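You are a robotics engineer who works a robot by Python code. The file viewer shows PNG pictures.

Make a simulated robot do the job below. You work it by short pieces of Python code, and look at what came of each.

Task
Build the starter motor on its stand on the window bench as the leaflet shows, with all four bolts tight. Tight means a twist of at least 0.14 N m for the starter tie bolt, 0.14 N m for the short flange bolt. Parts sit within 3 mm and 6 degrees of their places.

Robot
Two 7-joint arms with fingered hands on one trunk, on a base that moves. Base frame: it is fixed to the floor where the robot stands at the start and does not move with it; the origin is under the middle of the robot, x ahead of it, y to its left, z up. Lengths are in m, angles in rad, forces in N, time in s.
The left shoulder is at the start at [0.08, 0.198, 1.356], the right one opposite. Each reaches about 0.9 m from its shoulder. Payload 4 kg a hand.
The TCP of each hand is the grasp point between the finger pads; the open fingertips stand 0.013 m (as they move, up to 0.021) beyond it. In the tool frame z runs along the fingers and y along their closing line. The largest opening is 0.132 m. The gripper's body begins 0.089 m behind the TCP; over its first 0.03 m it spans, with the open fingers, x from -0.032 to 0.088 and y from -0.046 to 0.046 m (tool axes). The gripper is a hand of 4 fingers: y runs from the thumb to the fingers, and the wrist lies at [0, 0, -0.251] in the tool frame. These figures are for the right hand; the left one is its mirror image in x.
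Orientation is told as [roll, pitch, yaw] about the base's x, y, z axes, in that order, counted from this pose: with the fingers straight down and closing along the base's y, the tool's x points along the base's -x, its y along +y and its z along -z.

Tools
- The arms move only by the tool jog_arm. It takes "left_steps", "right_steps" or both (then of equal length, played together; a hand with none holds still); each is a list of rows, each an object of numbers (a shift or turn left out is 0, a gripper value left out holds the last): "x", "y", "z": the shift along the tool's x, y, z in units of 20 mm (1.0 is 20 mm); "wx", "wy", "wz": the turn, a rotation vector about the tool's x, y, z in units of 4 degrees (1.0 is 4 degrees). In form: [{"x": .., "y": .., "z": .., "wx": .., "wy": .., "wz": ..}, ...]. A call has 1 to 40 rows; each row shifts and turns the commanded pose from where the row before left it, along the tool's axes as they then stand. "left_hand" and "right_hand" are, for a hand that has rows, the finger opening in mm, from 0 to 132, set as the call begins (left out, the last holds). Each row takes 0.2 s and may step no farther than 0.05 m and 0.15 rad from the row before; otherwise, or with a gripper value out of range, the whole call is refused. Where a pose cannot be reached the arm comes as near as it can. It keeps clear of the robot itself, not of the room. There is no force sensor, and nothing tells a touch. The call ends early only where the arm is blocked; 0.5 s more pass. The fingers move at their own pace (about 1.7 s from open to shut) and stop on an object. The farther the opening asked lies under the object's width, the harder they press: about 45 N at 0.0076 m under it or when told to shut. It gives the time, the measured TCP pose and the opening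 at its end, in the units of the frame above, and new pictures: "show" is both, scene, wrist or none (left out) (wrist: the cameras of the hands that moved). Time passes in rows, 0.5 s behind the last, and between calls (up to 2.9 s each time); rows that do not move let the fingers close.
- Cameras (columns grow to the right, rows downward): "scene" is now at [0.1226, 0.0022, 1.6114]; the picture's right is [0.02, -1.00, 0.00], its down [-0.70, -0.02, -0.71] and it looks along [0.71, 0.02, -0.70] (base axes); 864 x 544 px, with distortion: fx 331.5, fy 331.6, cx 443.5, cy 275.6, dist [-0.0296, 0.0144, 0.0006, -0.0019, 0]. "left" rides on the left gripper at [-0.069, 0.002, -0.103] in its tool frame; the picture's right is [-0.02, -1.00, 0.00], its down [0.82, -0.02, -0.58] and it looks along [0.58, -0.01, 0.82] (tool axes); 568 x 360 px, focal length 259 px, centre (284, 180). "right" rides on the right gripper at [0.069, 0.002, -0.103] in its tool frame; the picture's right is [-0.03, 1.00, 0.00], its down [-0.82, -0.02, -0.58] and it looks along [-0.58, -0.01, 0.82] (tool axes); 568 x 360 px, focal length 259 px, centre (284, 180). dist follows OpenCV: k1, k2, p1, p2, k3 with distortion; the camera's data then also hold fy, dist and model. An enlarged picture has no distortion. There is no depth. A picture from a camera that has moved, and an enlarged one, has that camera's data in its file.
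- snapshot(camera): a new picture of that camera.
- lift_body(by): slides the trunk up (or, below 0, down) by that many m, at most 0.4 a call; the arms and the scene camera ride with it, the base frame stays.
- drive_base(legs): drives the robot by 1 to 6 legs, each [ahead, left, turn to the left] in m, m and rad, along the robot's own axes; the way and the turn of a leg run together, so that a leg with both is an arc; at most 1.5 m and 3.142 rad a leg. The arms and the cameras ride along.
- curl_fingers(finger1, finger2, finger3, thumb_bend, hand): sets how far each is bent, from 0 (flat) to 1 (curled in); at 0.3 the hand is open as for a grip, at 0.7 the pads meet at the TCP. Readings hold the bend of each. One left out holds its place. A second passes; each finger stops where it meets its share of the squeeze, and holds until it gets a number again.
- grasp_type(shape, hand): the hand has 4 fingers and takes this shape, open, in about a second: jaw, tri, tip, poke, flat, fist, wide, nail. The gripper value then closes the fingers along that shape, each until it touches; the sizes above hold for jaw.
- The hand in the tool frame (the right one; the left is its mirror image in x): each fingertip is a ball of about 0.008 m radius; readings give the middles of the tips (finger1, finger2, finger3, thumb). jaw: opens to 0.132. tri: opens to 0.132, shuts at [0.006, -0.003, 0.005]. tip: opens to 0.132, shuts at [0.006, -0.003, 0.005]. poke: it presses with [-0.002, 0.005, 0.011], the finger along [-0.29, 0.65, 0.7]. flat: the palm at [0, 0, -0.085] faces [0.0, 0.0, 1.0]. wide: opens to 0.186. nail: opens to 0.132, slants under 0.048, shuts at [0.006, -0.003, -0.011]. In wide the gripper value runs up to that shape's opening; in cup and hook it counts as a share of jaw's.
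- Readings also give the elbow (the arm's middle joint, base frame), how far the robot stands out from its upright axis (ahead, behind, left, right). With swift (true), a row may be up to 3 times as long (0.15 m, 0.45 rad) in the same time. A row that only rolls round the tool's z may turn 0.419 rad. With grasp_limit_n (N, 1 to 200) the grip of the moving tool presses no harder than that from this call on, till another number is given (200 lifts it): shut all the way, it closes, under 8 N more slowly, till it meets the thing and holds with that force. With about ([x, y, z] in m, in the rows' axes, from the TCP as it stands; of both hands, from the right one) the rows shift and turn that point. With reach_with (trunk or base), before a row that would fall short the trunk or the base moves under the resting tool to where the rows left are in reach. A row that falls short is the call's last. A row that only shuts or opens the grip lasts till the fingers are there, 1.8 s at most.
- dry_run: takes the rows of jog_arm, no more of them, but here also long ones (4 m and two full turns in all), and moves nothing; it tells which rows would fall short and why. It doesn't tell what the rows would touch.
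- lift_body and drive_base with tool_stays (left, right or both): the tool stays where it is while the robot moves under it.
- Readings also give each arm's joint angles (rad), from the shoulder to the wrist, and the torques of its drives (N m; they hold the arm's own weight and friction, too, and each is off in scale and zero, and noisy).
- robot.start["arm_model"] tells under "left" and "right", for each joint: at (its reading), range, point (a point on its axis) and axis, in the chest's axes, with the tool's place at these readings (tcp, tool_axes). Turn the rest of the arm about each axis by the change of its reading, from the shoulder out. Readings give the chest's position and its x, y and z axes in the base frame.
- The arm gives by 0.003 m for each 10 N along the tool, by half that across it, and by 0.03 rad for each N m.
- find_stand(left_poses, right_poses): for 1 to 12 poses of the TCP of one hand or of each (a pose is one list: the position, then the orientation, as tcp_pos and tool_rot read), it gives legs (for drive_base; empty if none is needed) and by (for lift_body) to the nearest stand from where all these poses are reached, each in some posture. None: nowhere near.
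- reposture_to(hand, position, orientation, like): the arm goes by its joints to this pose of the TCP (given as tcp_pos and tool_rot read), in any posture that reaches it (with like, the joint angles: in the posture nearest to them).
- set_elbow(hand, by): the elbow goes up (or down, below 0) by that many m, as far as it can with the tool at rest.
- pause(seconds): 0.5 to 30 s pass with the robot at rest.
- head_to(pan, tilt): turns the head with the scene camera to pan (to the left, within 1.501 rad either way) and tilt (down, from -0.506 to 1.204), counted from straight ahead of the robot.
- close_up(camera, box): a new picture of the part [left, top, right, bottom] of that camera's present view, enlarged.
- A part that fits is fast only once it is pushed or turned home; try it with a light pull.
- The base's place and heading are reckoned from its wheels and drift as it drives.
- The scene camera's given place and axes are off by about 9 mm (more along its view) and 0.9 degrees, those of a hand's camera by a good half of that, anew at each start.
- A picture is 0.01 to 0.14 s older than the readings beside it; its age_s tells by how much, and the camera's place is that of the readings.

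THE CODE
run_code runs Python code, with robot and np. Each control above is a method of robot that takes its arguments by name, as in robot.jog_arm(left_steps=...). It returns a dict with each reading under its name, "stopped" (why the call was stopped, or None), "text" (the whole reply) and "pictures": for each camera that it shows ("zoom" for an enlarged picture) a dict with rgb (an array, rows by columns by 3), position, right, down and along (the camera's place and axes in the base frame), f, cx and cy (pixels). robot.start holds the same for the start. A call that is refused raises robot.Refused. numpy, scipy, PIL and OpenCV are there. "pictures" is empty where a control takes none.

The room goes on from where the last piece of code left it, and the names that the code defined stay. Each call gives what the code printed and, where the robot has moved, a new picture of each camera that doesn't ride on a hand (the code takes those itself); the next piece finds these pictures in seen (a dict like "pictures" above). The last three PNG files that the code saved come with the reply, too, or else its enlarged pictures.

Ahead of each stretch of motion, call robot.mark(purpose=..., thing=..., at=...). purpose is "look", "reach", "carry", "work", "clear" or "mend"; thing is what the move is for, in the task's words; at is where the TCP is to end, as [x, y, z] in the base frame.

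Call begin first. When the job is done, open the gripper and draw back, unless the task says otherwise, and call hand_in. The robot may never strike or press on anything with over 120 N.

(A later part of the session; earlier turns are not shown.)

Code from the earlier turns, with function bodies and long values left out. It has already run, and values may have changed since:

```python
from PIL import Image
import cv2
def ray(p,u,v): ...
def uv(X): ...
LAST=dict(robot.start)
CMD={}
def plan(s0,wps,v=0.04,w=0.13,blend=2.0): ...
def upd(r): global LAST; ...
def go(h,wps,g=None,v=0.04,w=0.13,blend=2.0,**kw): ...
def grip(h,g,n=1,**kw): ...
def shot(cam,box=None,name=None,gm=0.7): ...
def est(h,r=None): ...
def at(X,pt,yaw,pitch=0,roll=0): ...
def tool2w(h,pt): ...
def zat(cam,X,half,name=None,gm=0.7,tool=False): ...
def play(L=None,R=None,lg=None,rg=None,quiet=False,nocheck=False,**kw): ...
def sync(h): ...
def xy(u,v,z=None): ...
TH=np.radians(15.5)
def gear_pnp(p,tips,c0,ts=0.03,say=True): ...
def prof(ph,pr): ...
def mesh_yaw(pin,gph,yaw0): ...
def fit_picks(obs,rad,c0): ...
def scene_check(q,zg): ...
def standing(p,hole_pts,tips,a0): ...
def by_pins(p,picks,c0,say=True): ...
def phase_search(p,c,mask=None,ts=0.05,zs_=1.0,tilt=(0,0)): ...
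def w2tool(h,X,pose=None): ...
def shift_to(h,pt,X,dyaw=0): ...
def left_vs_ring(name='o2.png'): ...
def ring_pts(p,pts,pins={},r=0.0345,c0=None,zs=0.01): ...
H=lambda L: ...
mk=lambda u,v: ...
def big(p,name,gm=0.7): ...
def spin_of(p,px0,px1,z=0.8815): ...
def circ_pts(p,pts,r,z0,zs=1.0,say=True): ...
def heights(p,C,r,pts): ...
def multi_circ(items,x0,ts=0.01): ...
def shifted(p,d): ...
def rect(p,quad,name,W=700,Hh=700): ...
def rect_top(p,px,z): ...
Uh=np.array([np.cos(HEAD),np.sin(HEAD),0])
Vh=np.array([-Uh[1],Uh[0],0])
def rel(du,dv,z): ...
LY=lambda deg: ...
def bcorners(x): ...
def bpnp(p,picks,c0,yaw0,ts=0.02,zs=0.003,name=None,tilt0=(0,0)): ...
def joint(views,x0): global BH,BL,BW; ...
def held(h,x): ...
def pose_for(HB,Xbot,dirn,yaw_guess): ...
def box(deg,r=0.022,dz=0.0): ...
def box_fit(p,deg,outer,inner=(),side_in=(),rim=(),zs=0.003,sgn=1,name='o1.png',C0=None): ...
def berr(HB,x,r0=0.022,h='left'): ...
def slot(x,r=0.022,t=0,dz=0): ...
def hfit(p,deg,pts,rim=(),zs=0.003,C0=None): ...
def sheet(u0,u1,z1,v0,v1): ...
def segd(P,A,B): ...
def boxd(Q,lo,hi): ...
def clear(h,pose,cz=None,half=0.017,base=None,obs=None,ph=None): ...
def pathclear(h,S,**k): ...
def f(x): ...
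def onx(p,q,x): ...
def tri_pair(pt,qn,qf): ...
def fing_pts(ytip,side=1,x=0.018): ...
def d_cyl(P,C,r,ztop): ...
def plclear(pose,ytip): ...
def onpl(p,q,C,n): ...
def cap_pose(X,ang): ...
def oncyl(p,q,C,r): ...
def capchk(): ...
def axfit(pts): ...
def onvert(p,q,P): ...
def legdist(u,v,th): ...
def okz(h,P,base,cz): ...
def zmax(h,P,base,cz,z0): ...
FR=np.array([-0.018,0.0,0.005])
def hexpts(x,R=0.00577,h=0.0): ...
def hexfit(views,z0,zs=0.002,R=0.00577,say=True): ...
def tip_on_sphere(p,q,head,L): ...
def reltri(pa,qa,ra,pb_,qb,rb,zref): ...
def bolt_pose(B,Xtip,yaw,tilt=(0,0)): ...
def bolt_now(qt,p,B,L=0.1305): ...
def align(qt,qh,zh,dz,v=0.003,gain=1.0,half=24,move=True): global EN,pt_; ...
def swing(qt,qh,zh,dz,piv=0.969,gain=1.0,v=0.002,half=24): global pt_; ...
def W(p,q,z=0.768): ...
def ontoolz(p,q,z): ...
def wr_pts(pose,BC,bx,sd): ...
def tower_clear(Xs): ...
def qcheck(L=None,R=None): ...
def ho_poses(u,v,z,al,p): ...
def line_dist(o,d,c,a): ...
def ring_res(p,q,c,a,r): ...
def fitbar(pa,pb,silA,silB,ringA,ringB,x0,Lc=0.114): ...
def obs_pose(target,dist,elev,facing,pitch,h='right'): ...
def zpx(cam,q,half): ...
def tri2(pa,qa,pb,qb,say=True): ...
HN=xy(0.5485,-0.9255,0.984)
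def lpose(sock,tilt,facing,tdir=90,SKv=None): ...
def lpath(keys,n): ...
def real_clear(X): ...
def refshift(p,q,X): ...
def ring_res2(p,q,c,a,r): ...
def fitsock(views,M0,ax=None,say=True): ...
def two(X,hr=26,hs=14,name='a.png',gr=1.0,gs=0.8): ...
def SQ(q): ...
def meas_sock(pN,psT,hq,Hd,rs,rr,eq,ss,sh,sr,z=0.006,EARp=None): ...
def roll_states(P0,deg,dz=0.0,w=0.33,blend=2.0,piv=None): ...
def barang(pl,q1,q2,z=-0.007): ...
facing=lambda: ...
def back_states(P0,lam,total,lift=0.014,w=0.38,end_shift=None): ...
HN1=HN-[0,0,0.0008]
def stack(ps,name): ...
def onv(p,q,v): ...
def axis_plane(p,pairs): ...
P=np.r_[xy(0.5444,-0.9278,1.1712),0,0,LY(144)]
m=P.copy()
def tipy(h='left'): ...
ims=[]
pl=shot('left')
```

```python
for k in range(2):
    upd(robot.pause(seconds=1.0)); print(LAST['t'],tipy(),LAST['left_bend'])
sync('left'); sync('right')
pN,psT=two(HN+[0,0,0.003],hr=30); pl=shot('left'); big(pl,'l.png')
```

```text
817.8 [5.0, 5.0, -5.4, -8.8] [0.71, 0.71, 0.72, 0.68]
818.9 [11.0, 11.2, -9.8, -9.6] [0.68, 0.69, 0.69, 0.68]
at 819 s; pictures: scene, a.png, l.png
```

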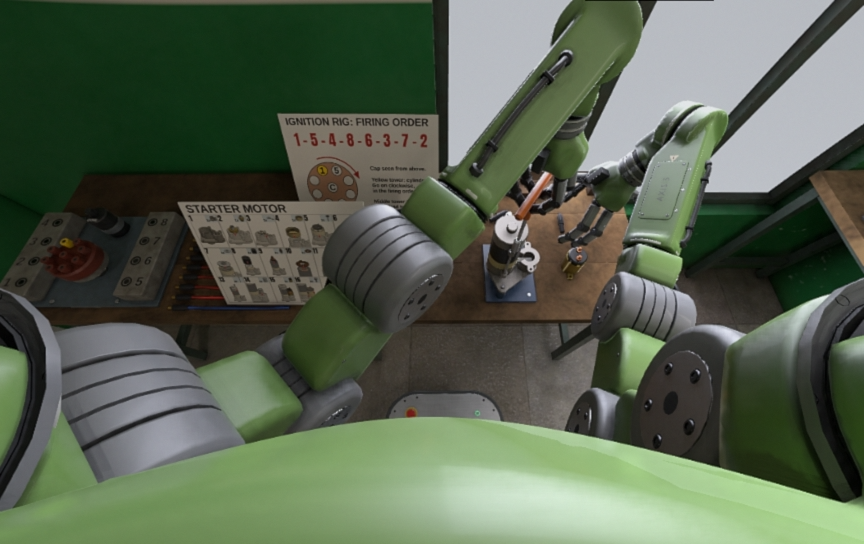

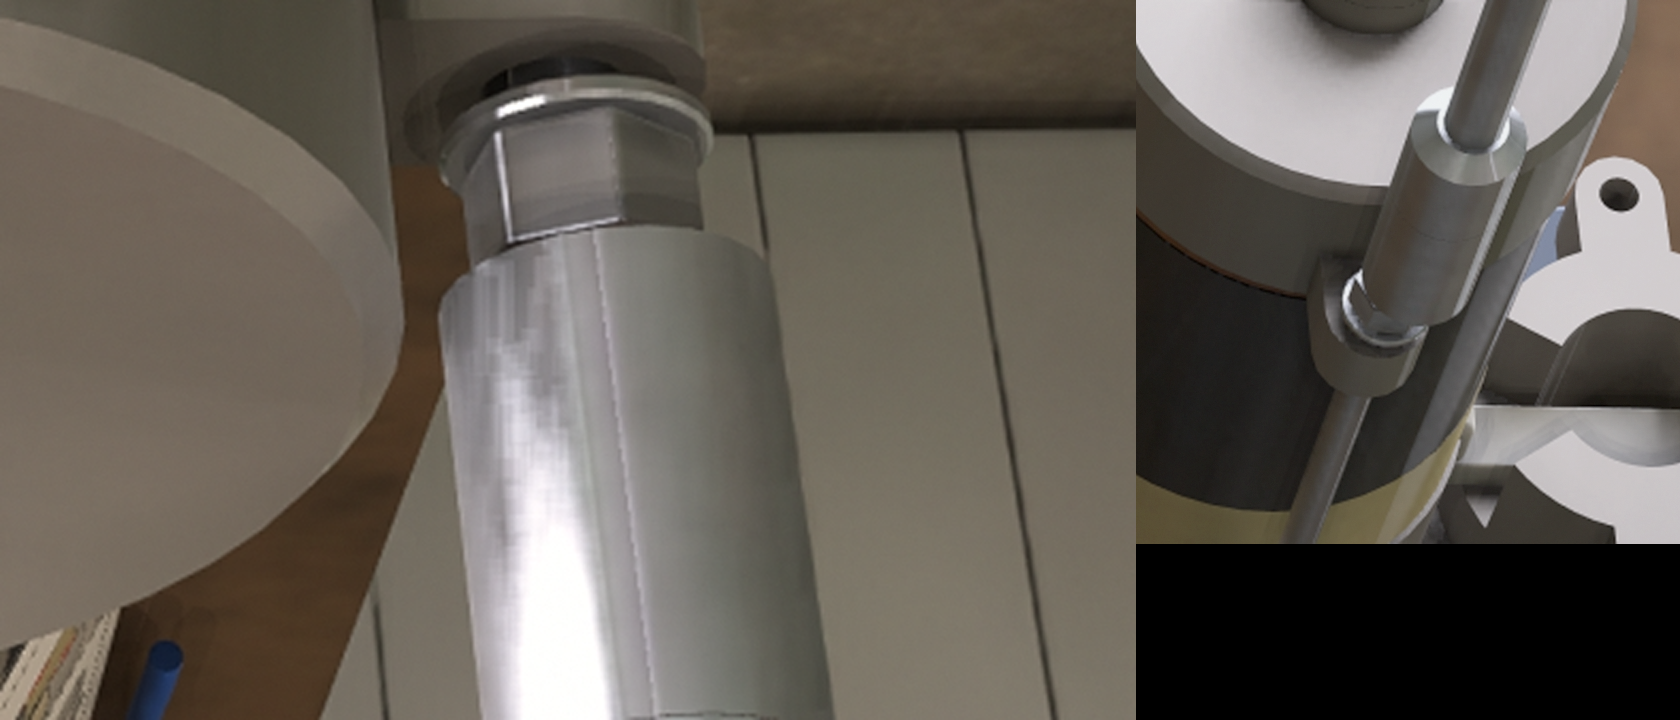

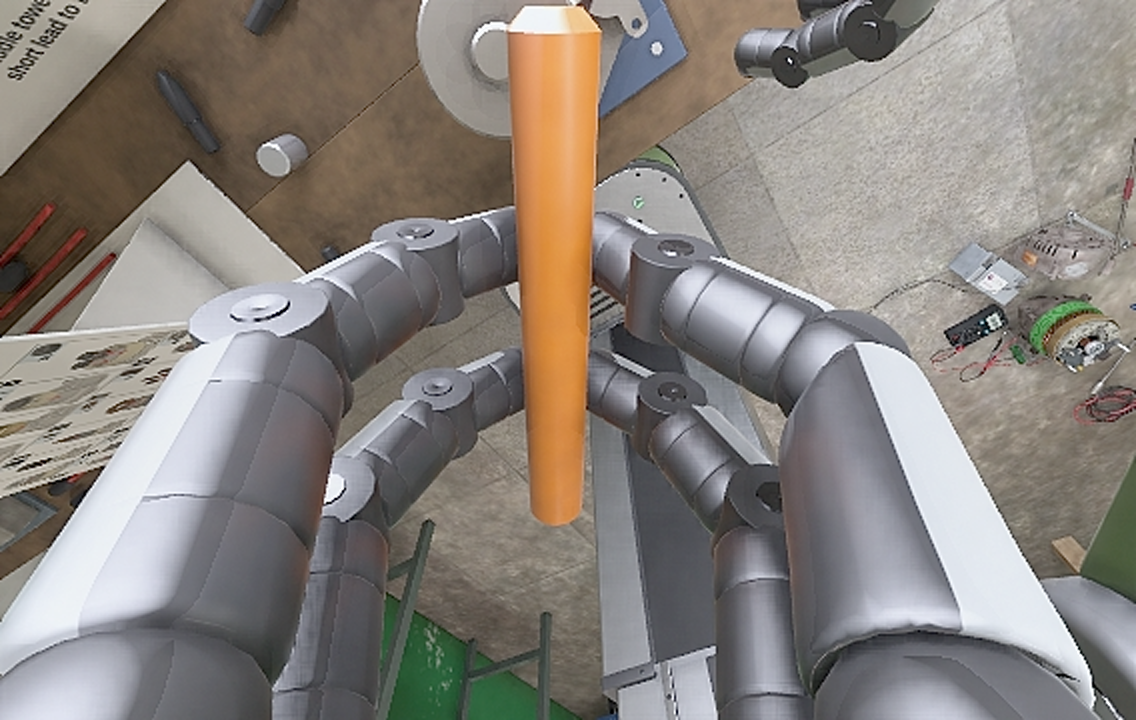

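```python
RMIS=-0.0002*Uh+0.004*Vh
Xs=HN1+[0,0,0.069]-0.0003*Uh-0.0008*Vh
PS=at(Xs-RMIS,FR,TH+np.radians(90),pitch=np.radians(-54))
pre=PS.copy(); pre[:3]-=0.04*Vh; pre[2]+=0.003
S=plan(CMD['right'],[pre,(PS,0.012)],v=0.02,w=0.1)
robot.mark(purpose='reach',thing='wrench shaft (guide it)',at=[float(x) for x in PS[:3]])
play(R=S,rg=26); sync('left')
pr=shot('right'); big(pr,'r.png')
pz=zat('scene',Xs-[0,0,0.025],30); big(pz,'b.png')
print(np.round(uv(tool2w('right',FR)+RMIS-Xs)*1000,1),tipy())
```

```text
right t 821.3 pos [ 0.7809 -0.7635  1.0408] rot [-0.0092 -0.9397  1.8427] err mm [-0.1  0.5  0.2] mrad [-9.  3.  1.] grip 0.026
   q [0.454, -0.323, 1.223, 0.862, 2.873, 2.784, -1.342] tq [-0.48, 7.8, 12.33, 5.08, 0.69, 0.83, -0.04] elbow [0.5255, -0.9008, 1.1668] chest z 1.4028
[0.1 0.5 0.2] [9.5, 9.2, -8.8, -9.6]
at 821 s; pictures: scene, r.png, b.png
```

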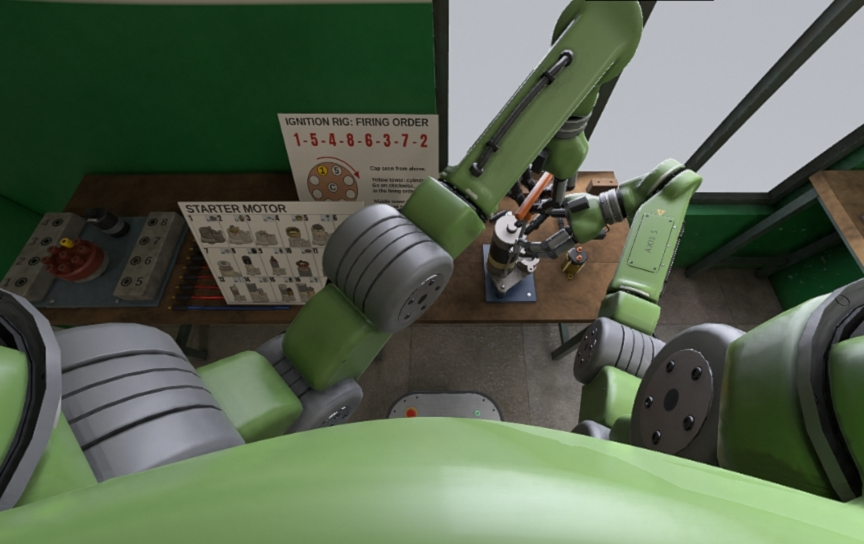

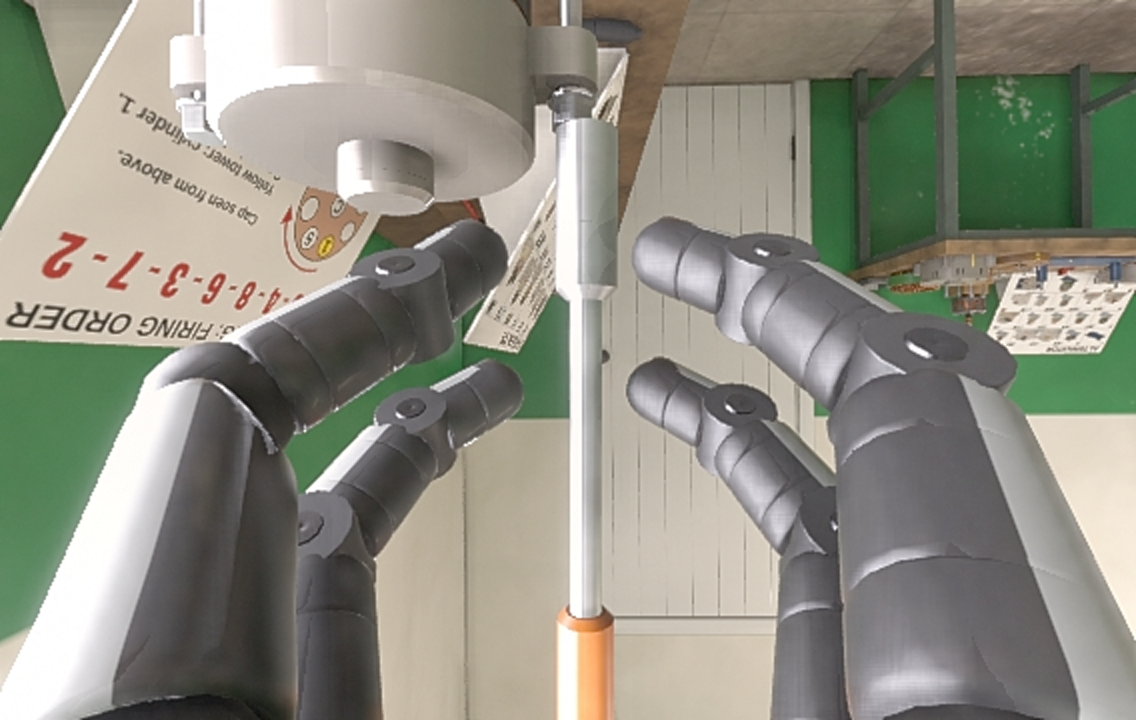

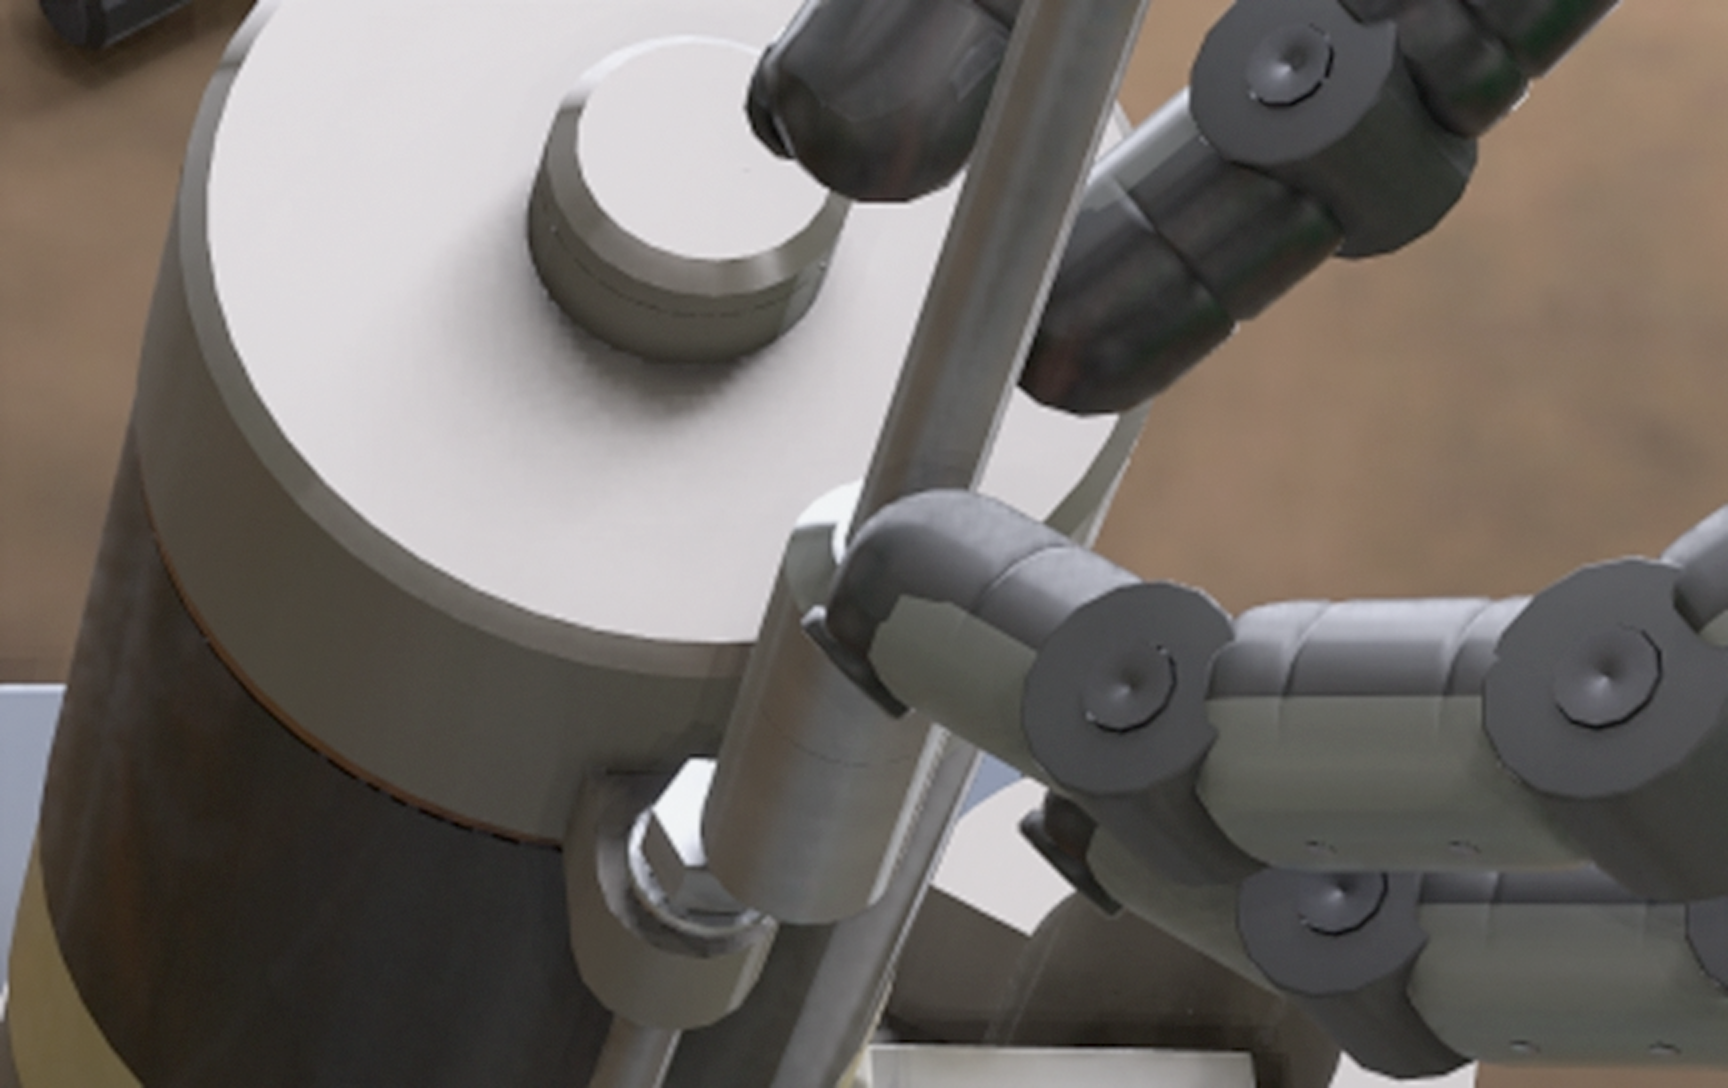

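```python
P=CMD['right'].copy(); P[:3]+=-0.0015*Uh-0.0024*Vh
go('right',[P],v=0.003,blend=1.0); sync('left')
def two2(X,Xs_,hr=60,name='a.png',gr=0.9,gs=0.8):
    a=zat('right',X,hr); b=zat('scene',Xs_,14)
    A=cv2.resize((255*(a['rgb']/255.)**gr).astype(np.uint8),None,fx=2,fy=2,interpolation=cv2.INTER_CUBIC)
    B=(255*(b['rgb']/255.)**gs).astype(np.uint8)
    im=np.zeros((720,1136+544,3),np.uint8); im[:,:1136]=A; im[:544,1136:]=B[:,160:704]
    Image.fromarray(im).save(name); return a,b
pN,psT=two2(HN+[0,0,0.035],HN+[0,0,0.04],hr=150)
print(np.round(uv(tool2w('right',FR)+RMIS-Xs)*1000,1),tipy())
```

```text
right t 822.2 pos [ 0.7811 -0.7669  1.0397] rot [-0.0088 -0.9399  1.8412] err mm [ 0.9 -0.2 -0.9] mrad [-9.  3. -0.] grip 0.026
   q [0.463, -0.326, 1.23, 0.852, 2.861, 2.794, -1.361] tq [-1.06, 8.06, 11.76, 4.87, 0.79, 0.79, 0.01] elbow [0.5301, -0.901, 1.1707] chest z 1.4028
[-0.7 -2.8 -1. ] [9.5, 9.2, -8.8, -9.6]
at 822 s; pictures: scene, a.png
```

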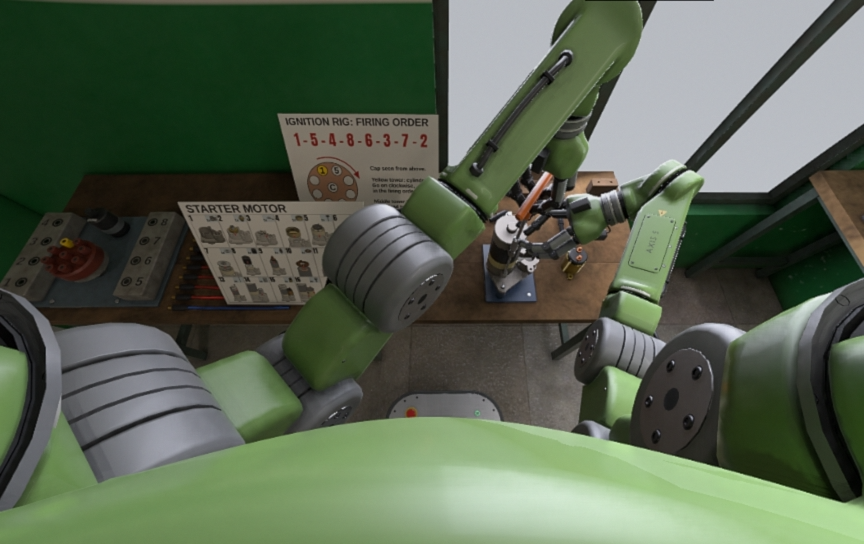

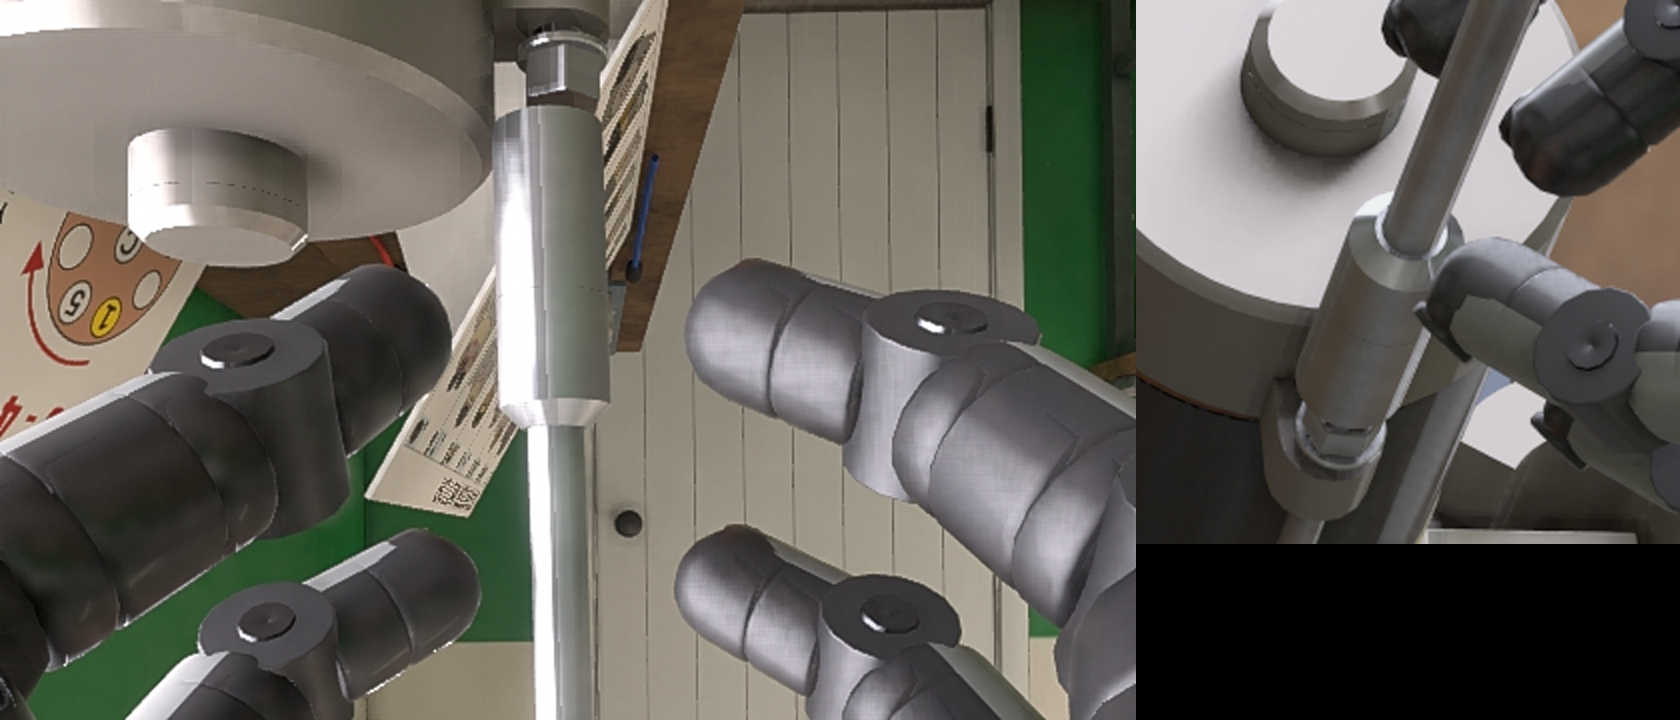

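```python
grip('right',3,n=3,grasp_limit_n=8); sync('left')
print(tipy('right'),tipy())
pN,psT=two2(HN+[0,0,0.002],HN+[0,0,0.03],hr=40)
```

```text
right t 824.0 pos [ 0.7813 -0.7668  1.0406] rot [-0.0095 -0.9403  1.8416] err mm [ 1.1 -0.1 -0. ] mrad [-9.  2.  0.] grip 0.003
   q [0.463, -0.326, 1.232, 0.852, 2.861, 2.796, -1.361] tq [-0.65, 7.6, 11.63, 4.32, 0.71, 0.72, 0.01] elbow [0.5301, -0.901, 1.1707] chest z 1.4028
[9.9, 10.5, -10.5, -8.3] [10.2, 9.6, -8.4, -9.1]
at 824 s; pictures: scene, a.png
```

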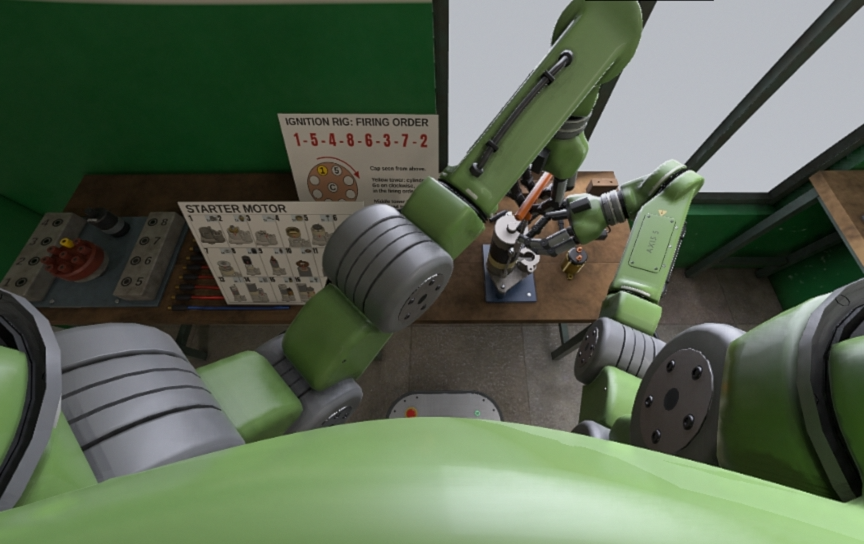

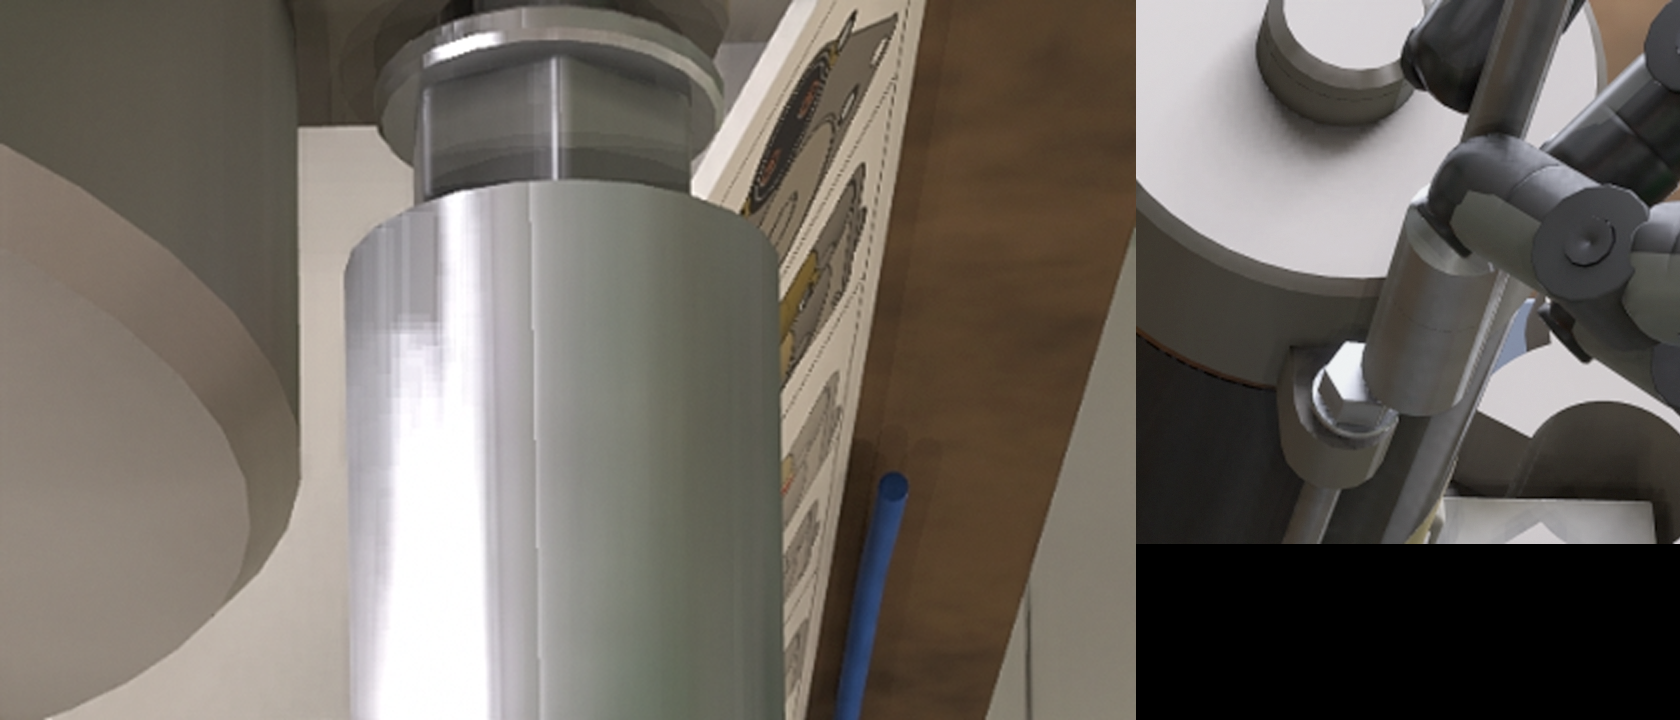

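```python
PL=CMD['left'].copy(); PL[:3]+=0.0035*Vh; PL[5]+=np.radians(2)
PR=CMD['right'].copy(); PR[:3]+=0.0063*Vh
robot.mark(purpose='work',thing='guide socket onto near tie bolt',at=[float(x) for x in PL[:3]])
def both(PL,PR,n,**kw):
    f=(1-np.cos(np.linspace(0,np.pi,n+1)[1:]))/2
    return play(L=CMD['left']+np.outer(f,PL-CMD['left']),R=CMD['right']+np.outer(f,PR-CMD['right']),**kw)
both(PL,PR,4)
print(tipy('right'),tipy())
pN,psT=two2(HN+[0,0,0.002],HN+[0,0,0.02],hr=40)
```

```text
left t 825.3 pos [ 0.7715 -0.7461  1.1701] rot [-0.0001  0.0016 -0.3184] err mm [-1.2 -0.1 -0.8] mrad [1. 4. 1.] grip 0.0043
   q [-0.77, 0.382, 1.503, 0.096, 1.079, -2.618, 2.833] tq [0.43, 16.51, 13.6, 6.59, 0.05, 0.07, 0.01] elbow [0.5114, -0.6037, 1.3332] chest z 1.4028
right t 825.3 pos [ 0.7784 -0.7607  1.0396] rot [-0.0084 -0.9394  1.8406] err mm [-0.1 -0.1 -0.9] mrad [-8.  3. -1.] grip 0.0038
   q [0.449, -0.332, 1.208, 0.894, 2.878, 2.782, -1.328] tq [-0.47, 8.43, 11.23, 4.31, 0.69, 0.66, 0.05] elbow [0.5285, -0.9013, 1.1649] chest z 1.4028
[9.9, 10.0, -10.0, -8.3] [9.4, 8.2, -10.1, -10.3]
at 825 s; pictures: scene, a.png
```

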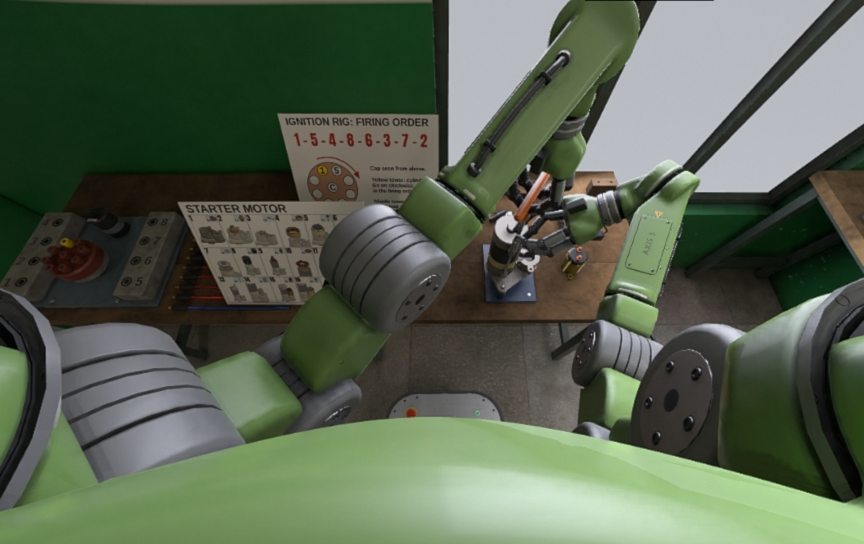

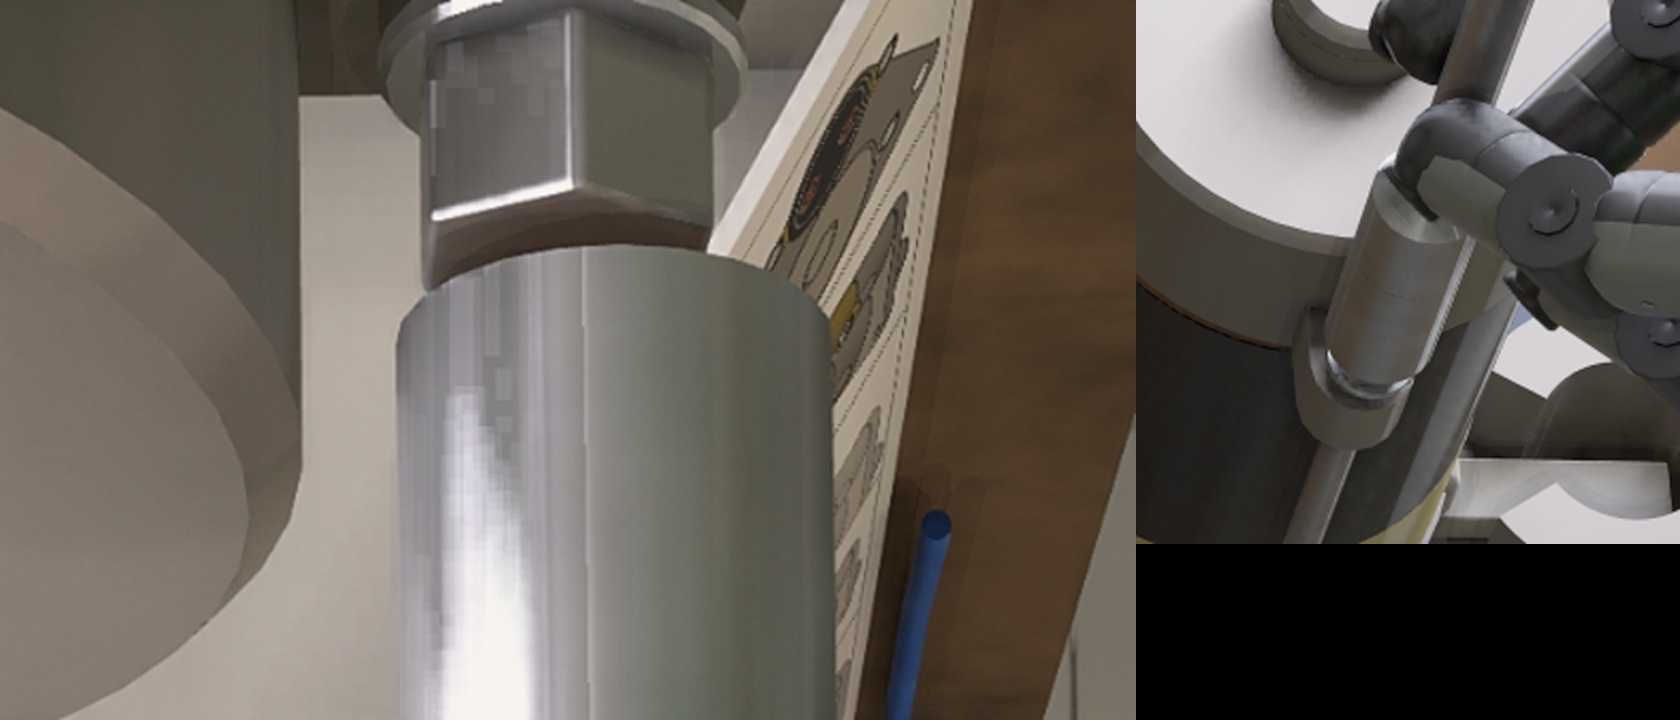

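```python
PL=CMD['left'].copy(); PR=CMD['right'].copy()
dz=np.array([0.3,0.8,1.5,4,7,9.5,10.5])*1e-3; du=np.array([0.5,1,1,1,1,1,1])
SL=np.array([PL+np.r_[0.0006*Uh*a-[0,0,z],0,0,0] for a,z in zip(du,dz)]); SR=np.array([PR+np.r_[0.0015*Uh*a-[0,0,z],0,0,0] for a,z in zip(du,dz)])
play(L=SL,R=SR)
print(tipy('right'),tipy())
pN,psT=two2(HN+[0,0,-0.002],HN+[0,0,0.02],hr=40)
```

```text
left t 827.2 pos [ 0.7721 -0.7459  1.161 ] rot [-0.0005 -0.0009 -0.3183] err mm [-1.2 -0.   0.6] mrad [1. 1. 1.] grip 0.0028
   q [-0.768, 0.36, 1.489, 0.124, 1.058, -2.592, 2.81] tq [0.68, 15.3, 12.92, 5.67, 0.06, -0.04, 0.03] elbow [0.5123, -0.5995, 1.328] chest z 1.4029
right t 827.2 pos [ 0.7806 -0.7603  1.0292] rot [-0.0081 -0.9403  1.8413] err mm [ 0.7 -0.1 -0.9] mrad [-8.  2.  0.] grip 0.0038
   q [0.447, -0.283, 1.101, 0.951, 2.878, 2.784, -1.328] tq [-0.69, 7.46, 11.22, 4.79, 0.39, 0.22, 0.08] elbow [0.5297, -0.9005, 1.1548] chest z 1.4029
[9.9, 10.0, -10.0, -8.3] [9.4, 8.2, -9.3, -9.8]
at 827 s; pictures: scene, a.png
```

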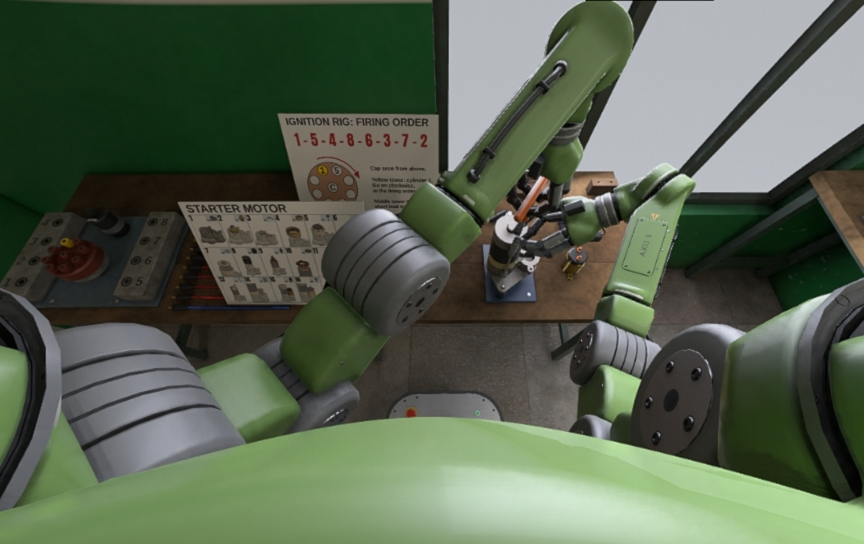

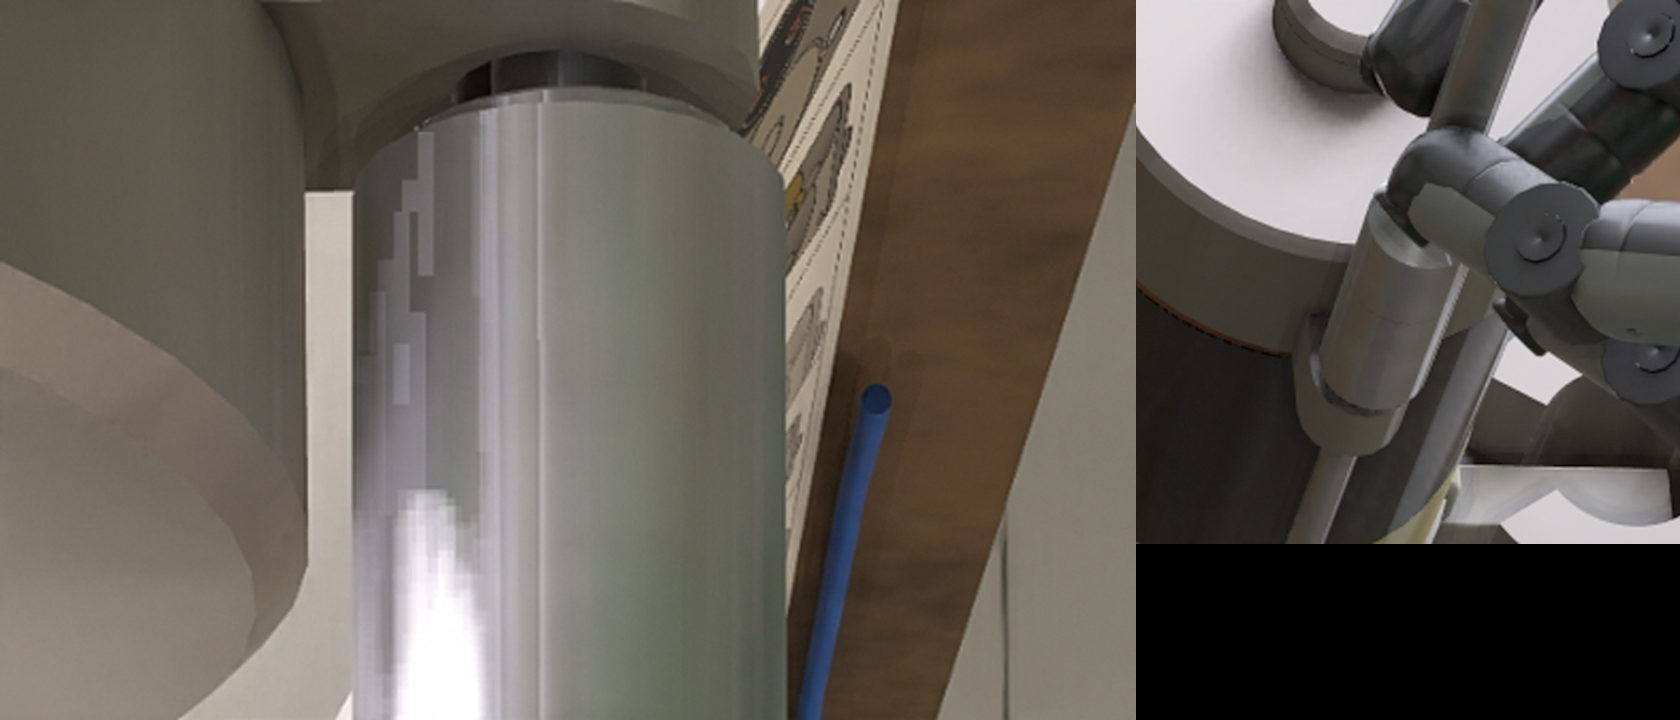

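```python
PR=CMD['right'].copy(); PR[:3]+=0.008*Vh+[0,0,0.022]-0.0005*Uh
S=np.vstack([CMD['right'],plan(CMD['right'],[PR],v=0.008)])
robot.mark(purpose='reach',thing='ring the wrench shaft',at=[float(x) for x in PR[:3]])
play(R=S,rg=16)
grip('right',1.5,n=2); sync('left')
print(tipy('right'),tipy())
pr=shot('right'); big(pr,'r.png'); pz=zat('scene',HN+[0,0,0.11],60); big(pz,'b.png')
```

```text
right t 829.0 pos [ 0.7773 -0.753   1.0518] rot [-0.0103 -0.9393  1.842 ] err mm [ 0.  -0.4 -0.3] mrad [-10.   3.   1.] grip 0.0166
   q [0.431, -0.318, 1.166, 0.976, 2.843, 2.847, -1.328] tq [-0.59, 7.46, 11.64, 4.71, 0.68, 0.78, -0.08] elbow [0.526, -0.8995, 1.1578] chest z 1.4028
right t 830.5 pos [ 0.777  -0.7521  1.0513] rot [-0.0056 -0.94    1.8392] err mm [-0.3  0.5 -0.8] mrad [-6.  2. -2.] grip 0.0
   q [0.429, -0.318, 1.162, 0.979, 2.845, 2.845, -1.323] tq [-0.65, 8.33, 11.95, 5.04, 0.68, 0.54, -0.03] elbow [0.526, -0.8995, 1.1578] chest z 1.4028
[5.3, 4.2, -4.1, -5.9] [9.9, 9.2, -9.7, -9.9]
at 830 s; pictures: scene, r.png, b.png
```

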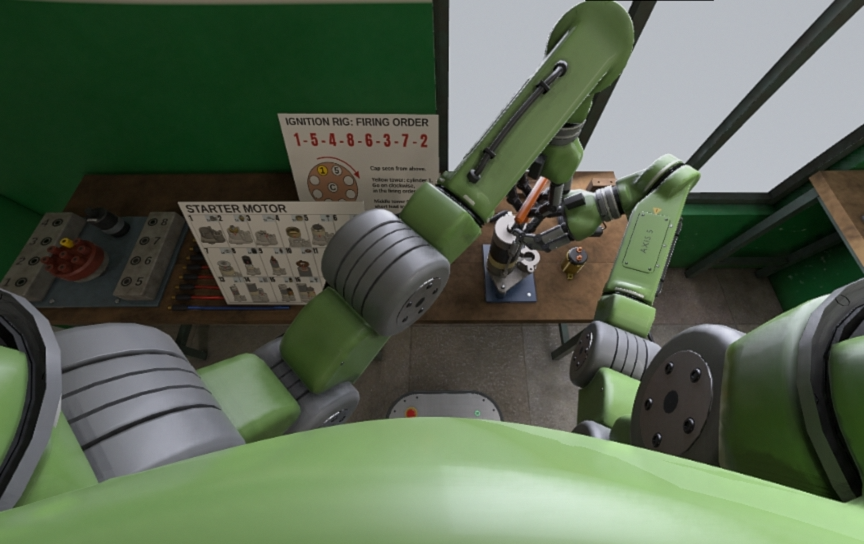

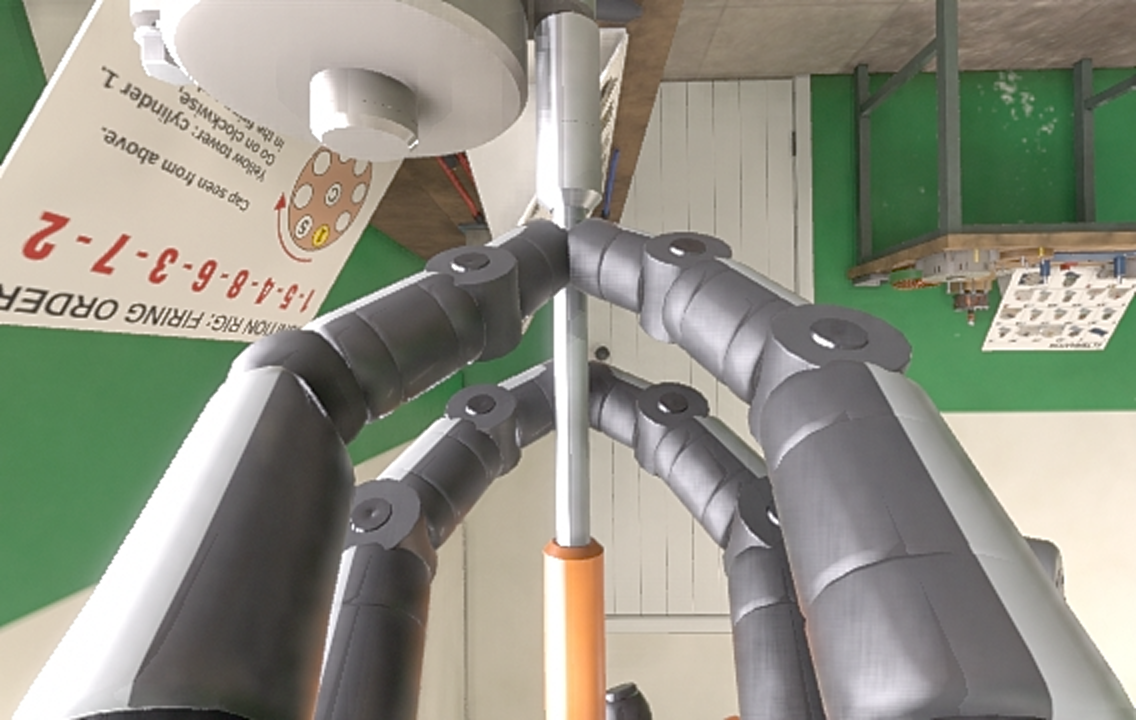

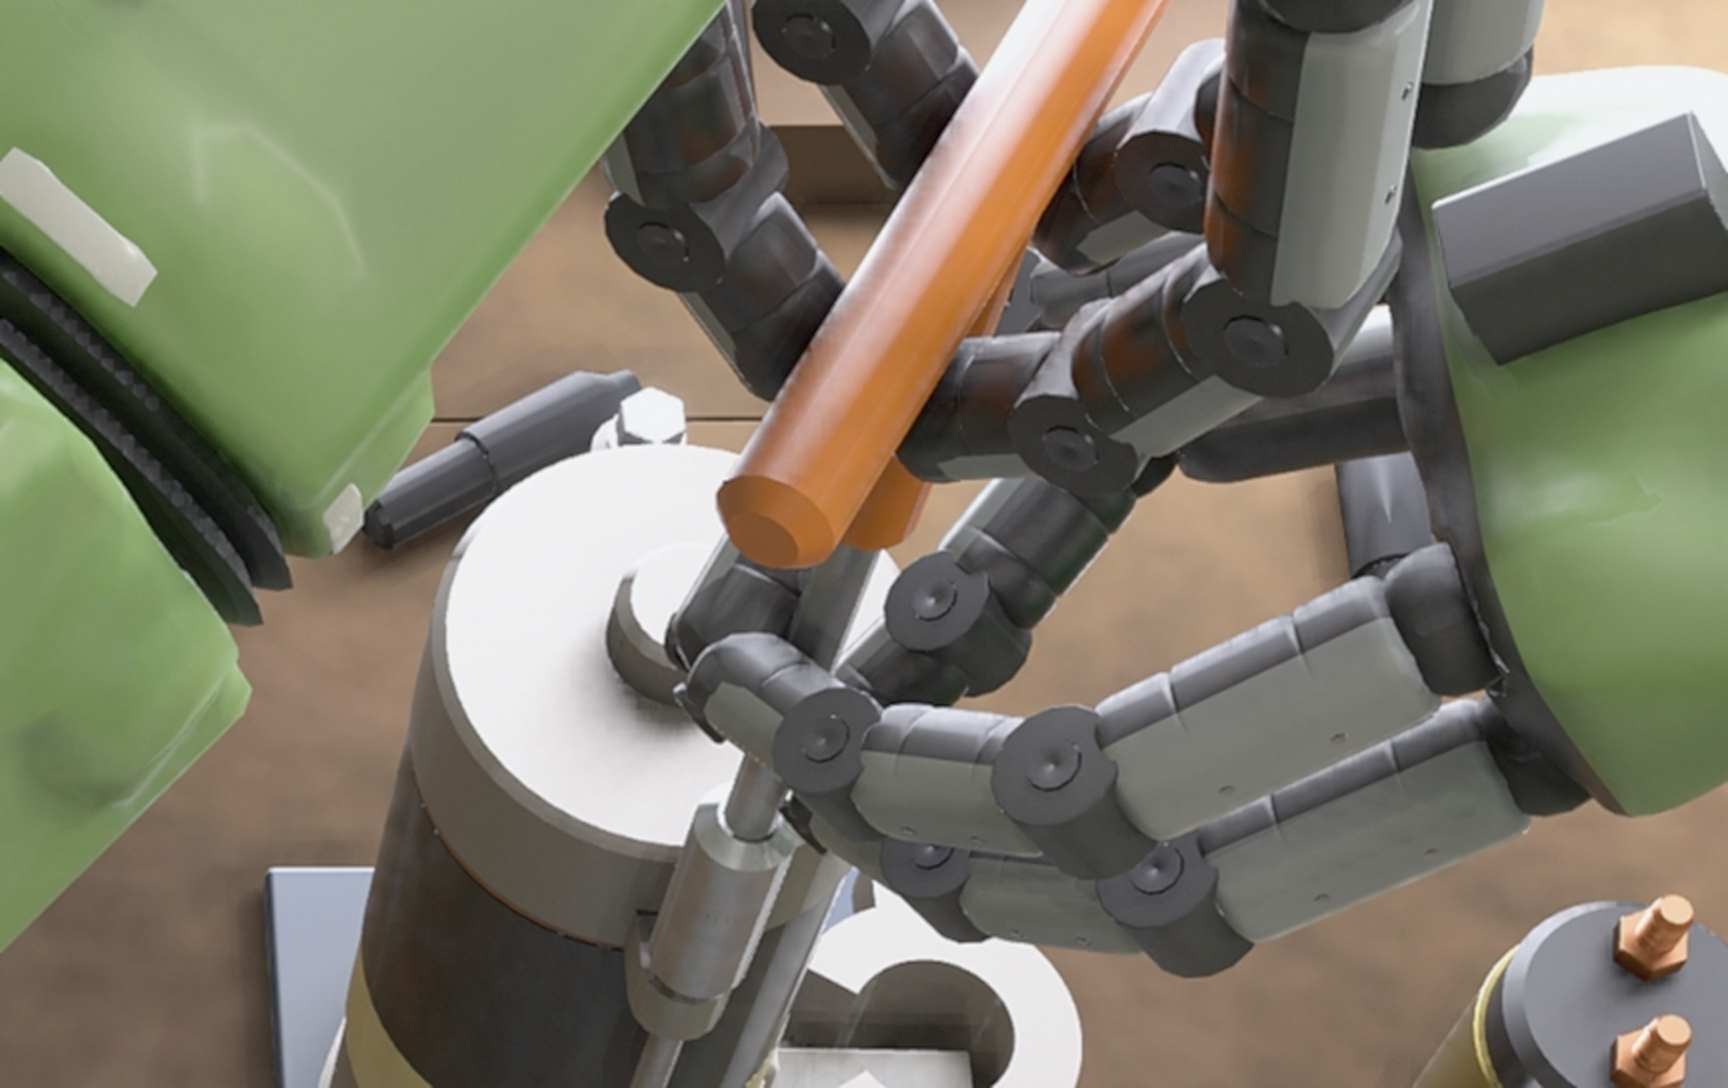

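```python
def onu(p,q,u):
    o,d=ray(p,*H([q])[0]); return uv(o+d*(u-o@Uh)/(d@Uh))
for q in [(1441,239),(1475,317),(1690,150)]: print(q,onu(pz,q,0.5485))
print('body front corner',onu(pz,(1410,330),0.5485))
pl=shot('left'); big(pl,'l.png')
eL=est('left'); print(uv(eL[:3]),facing())
```

```text
(1441, 239) [ 0.5511 -0.982   1.1568]
(1475, 317) [ 0.5512 -0.9916  1.1408]
(1690, 150) [ 0.5512 -1.0059  1.1738]
body front corner [ 0.5511 -0.9844  1.1382]
[ 0.5452 -0.9247  1.1608] 146.0568113992107
at 830 s; pictures: l.png
```

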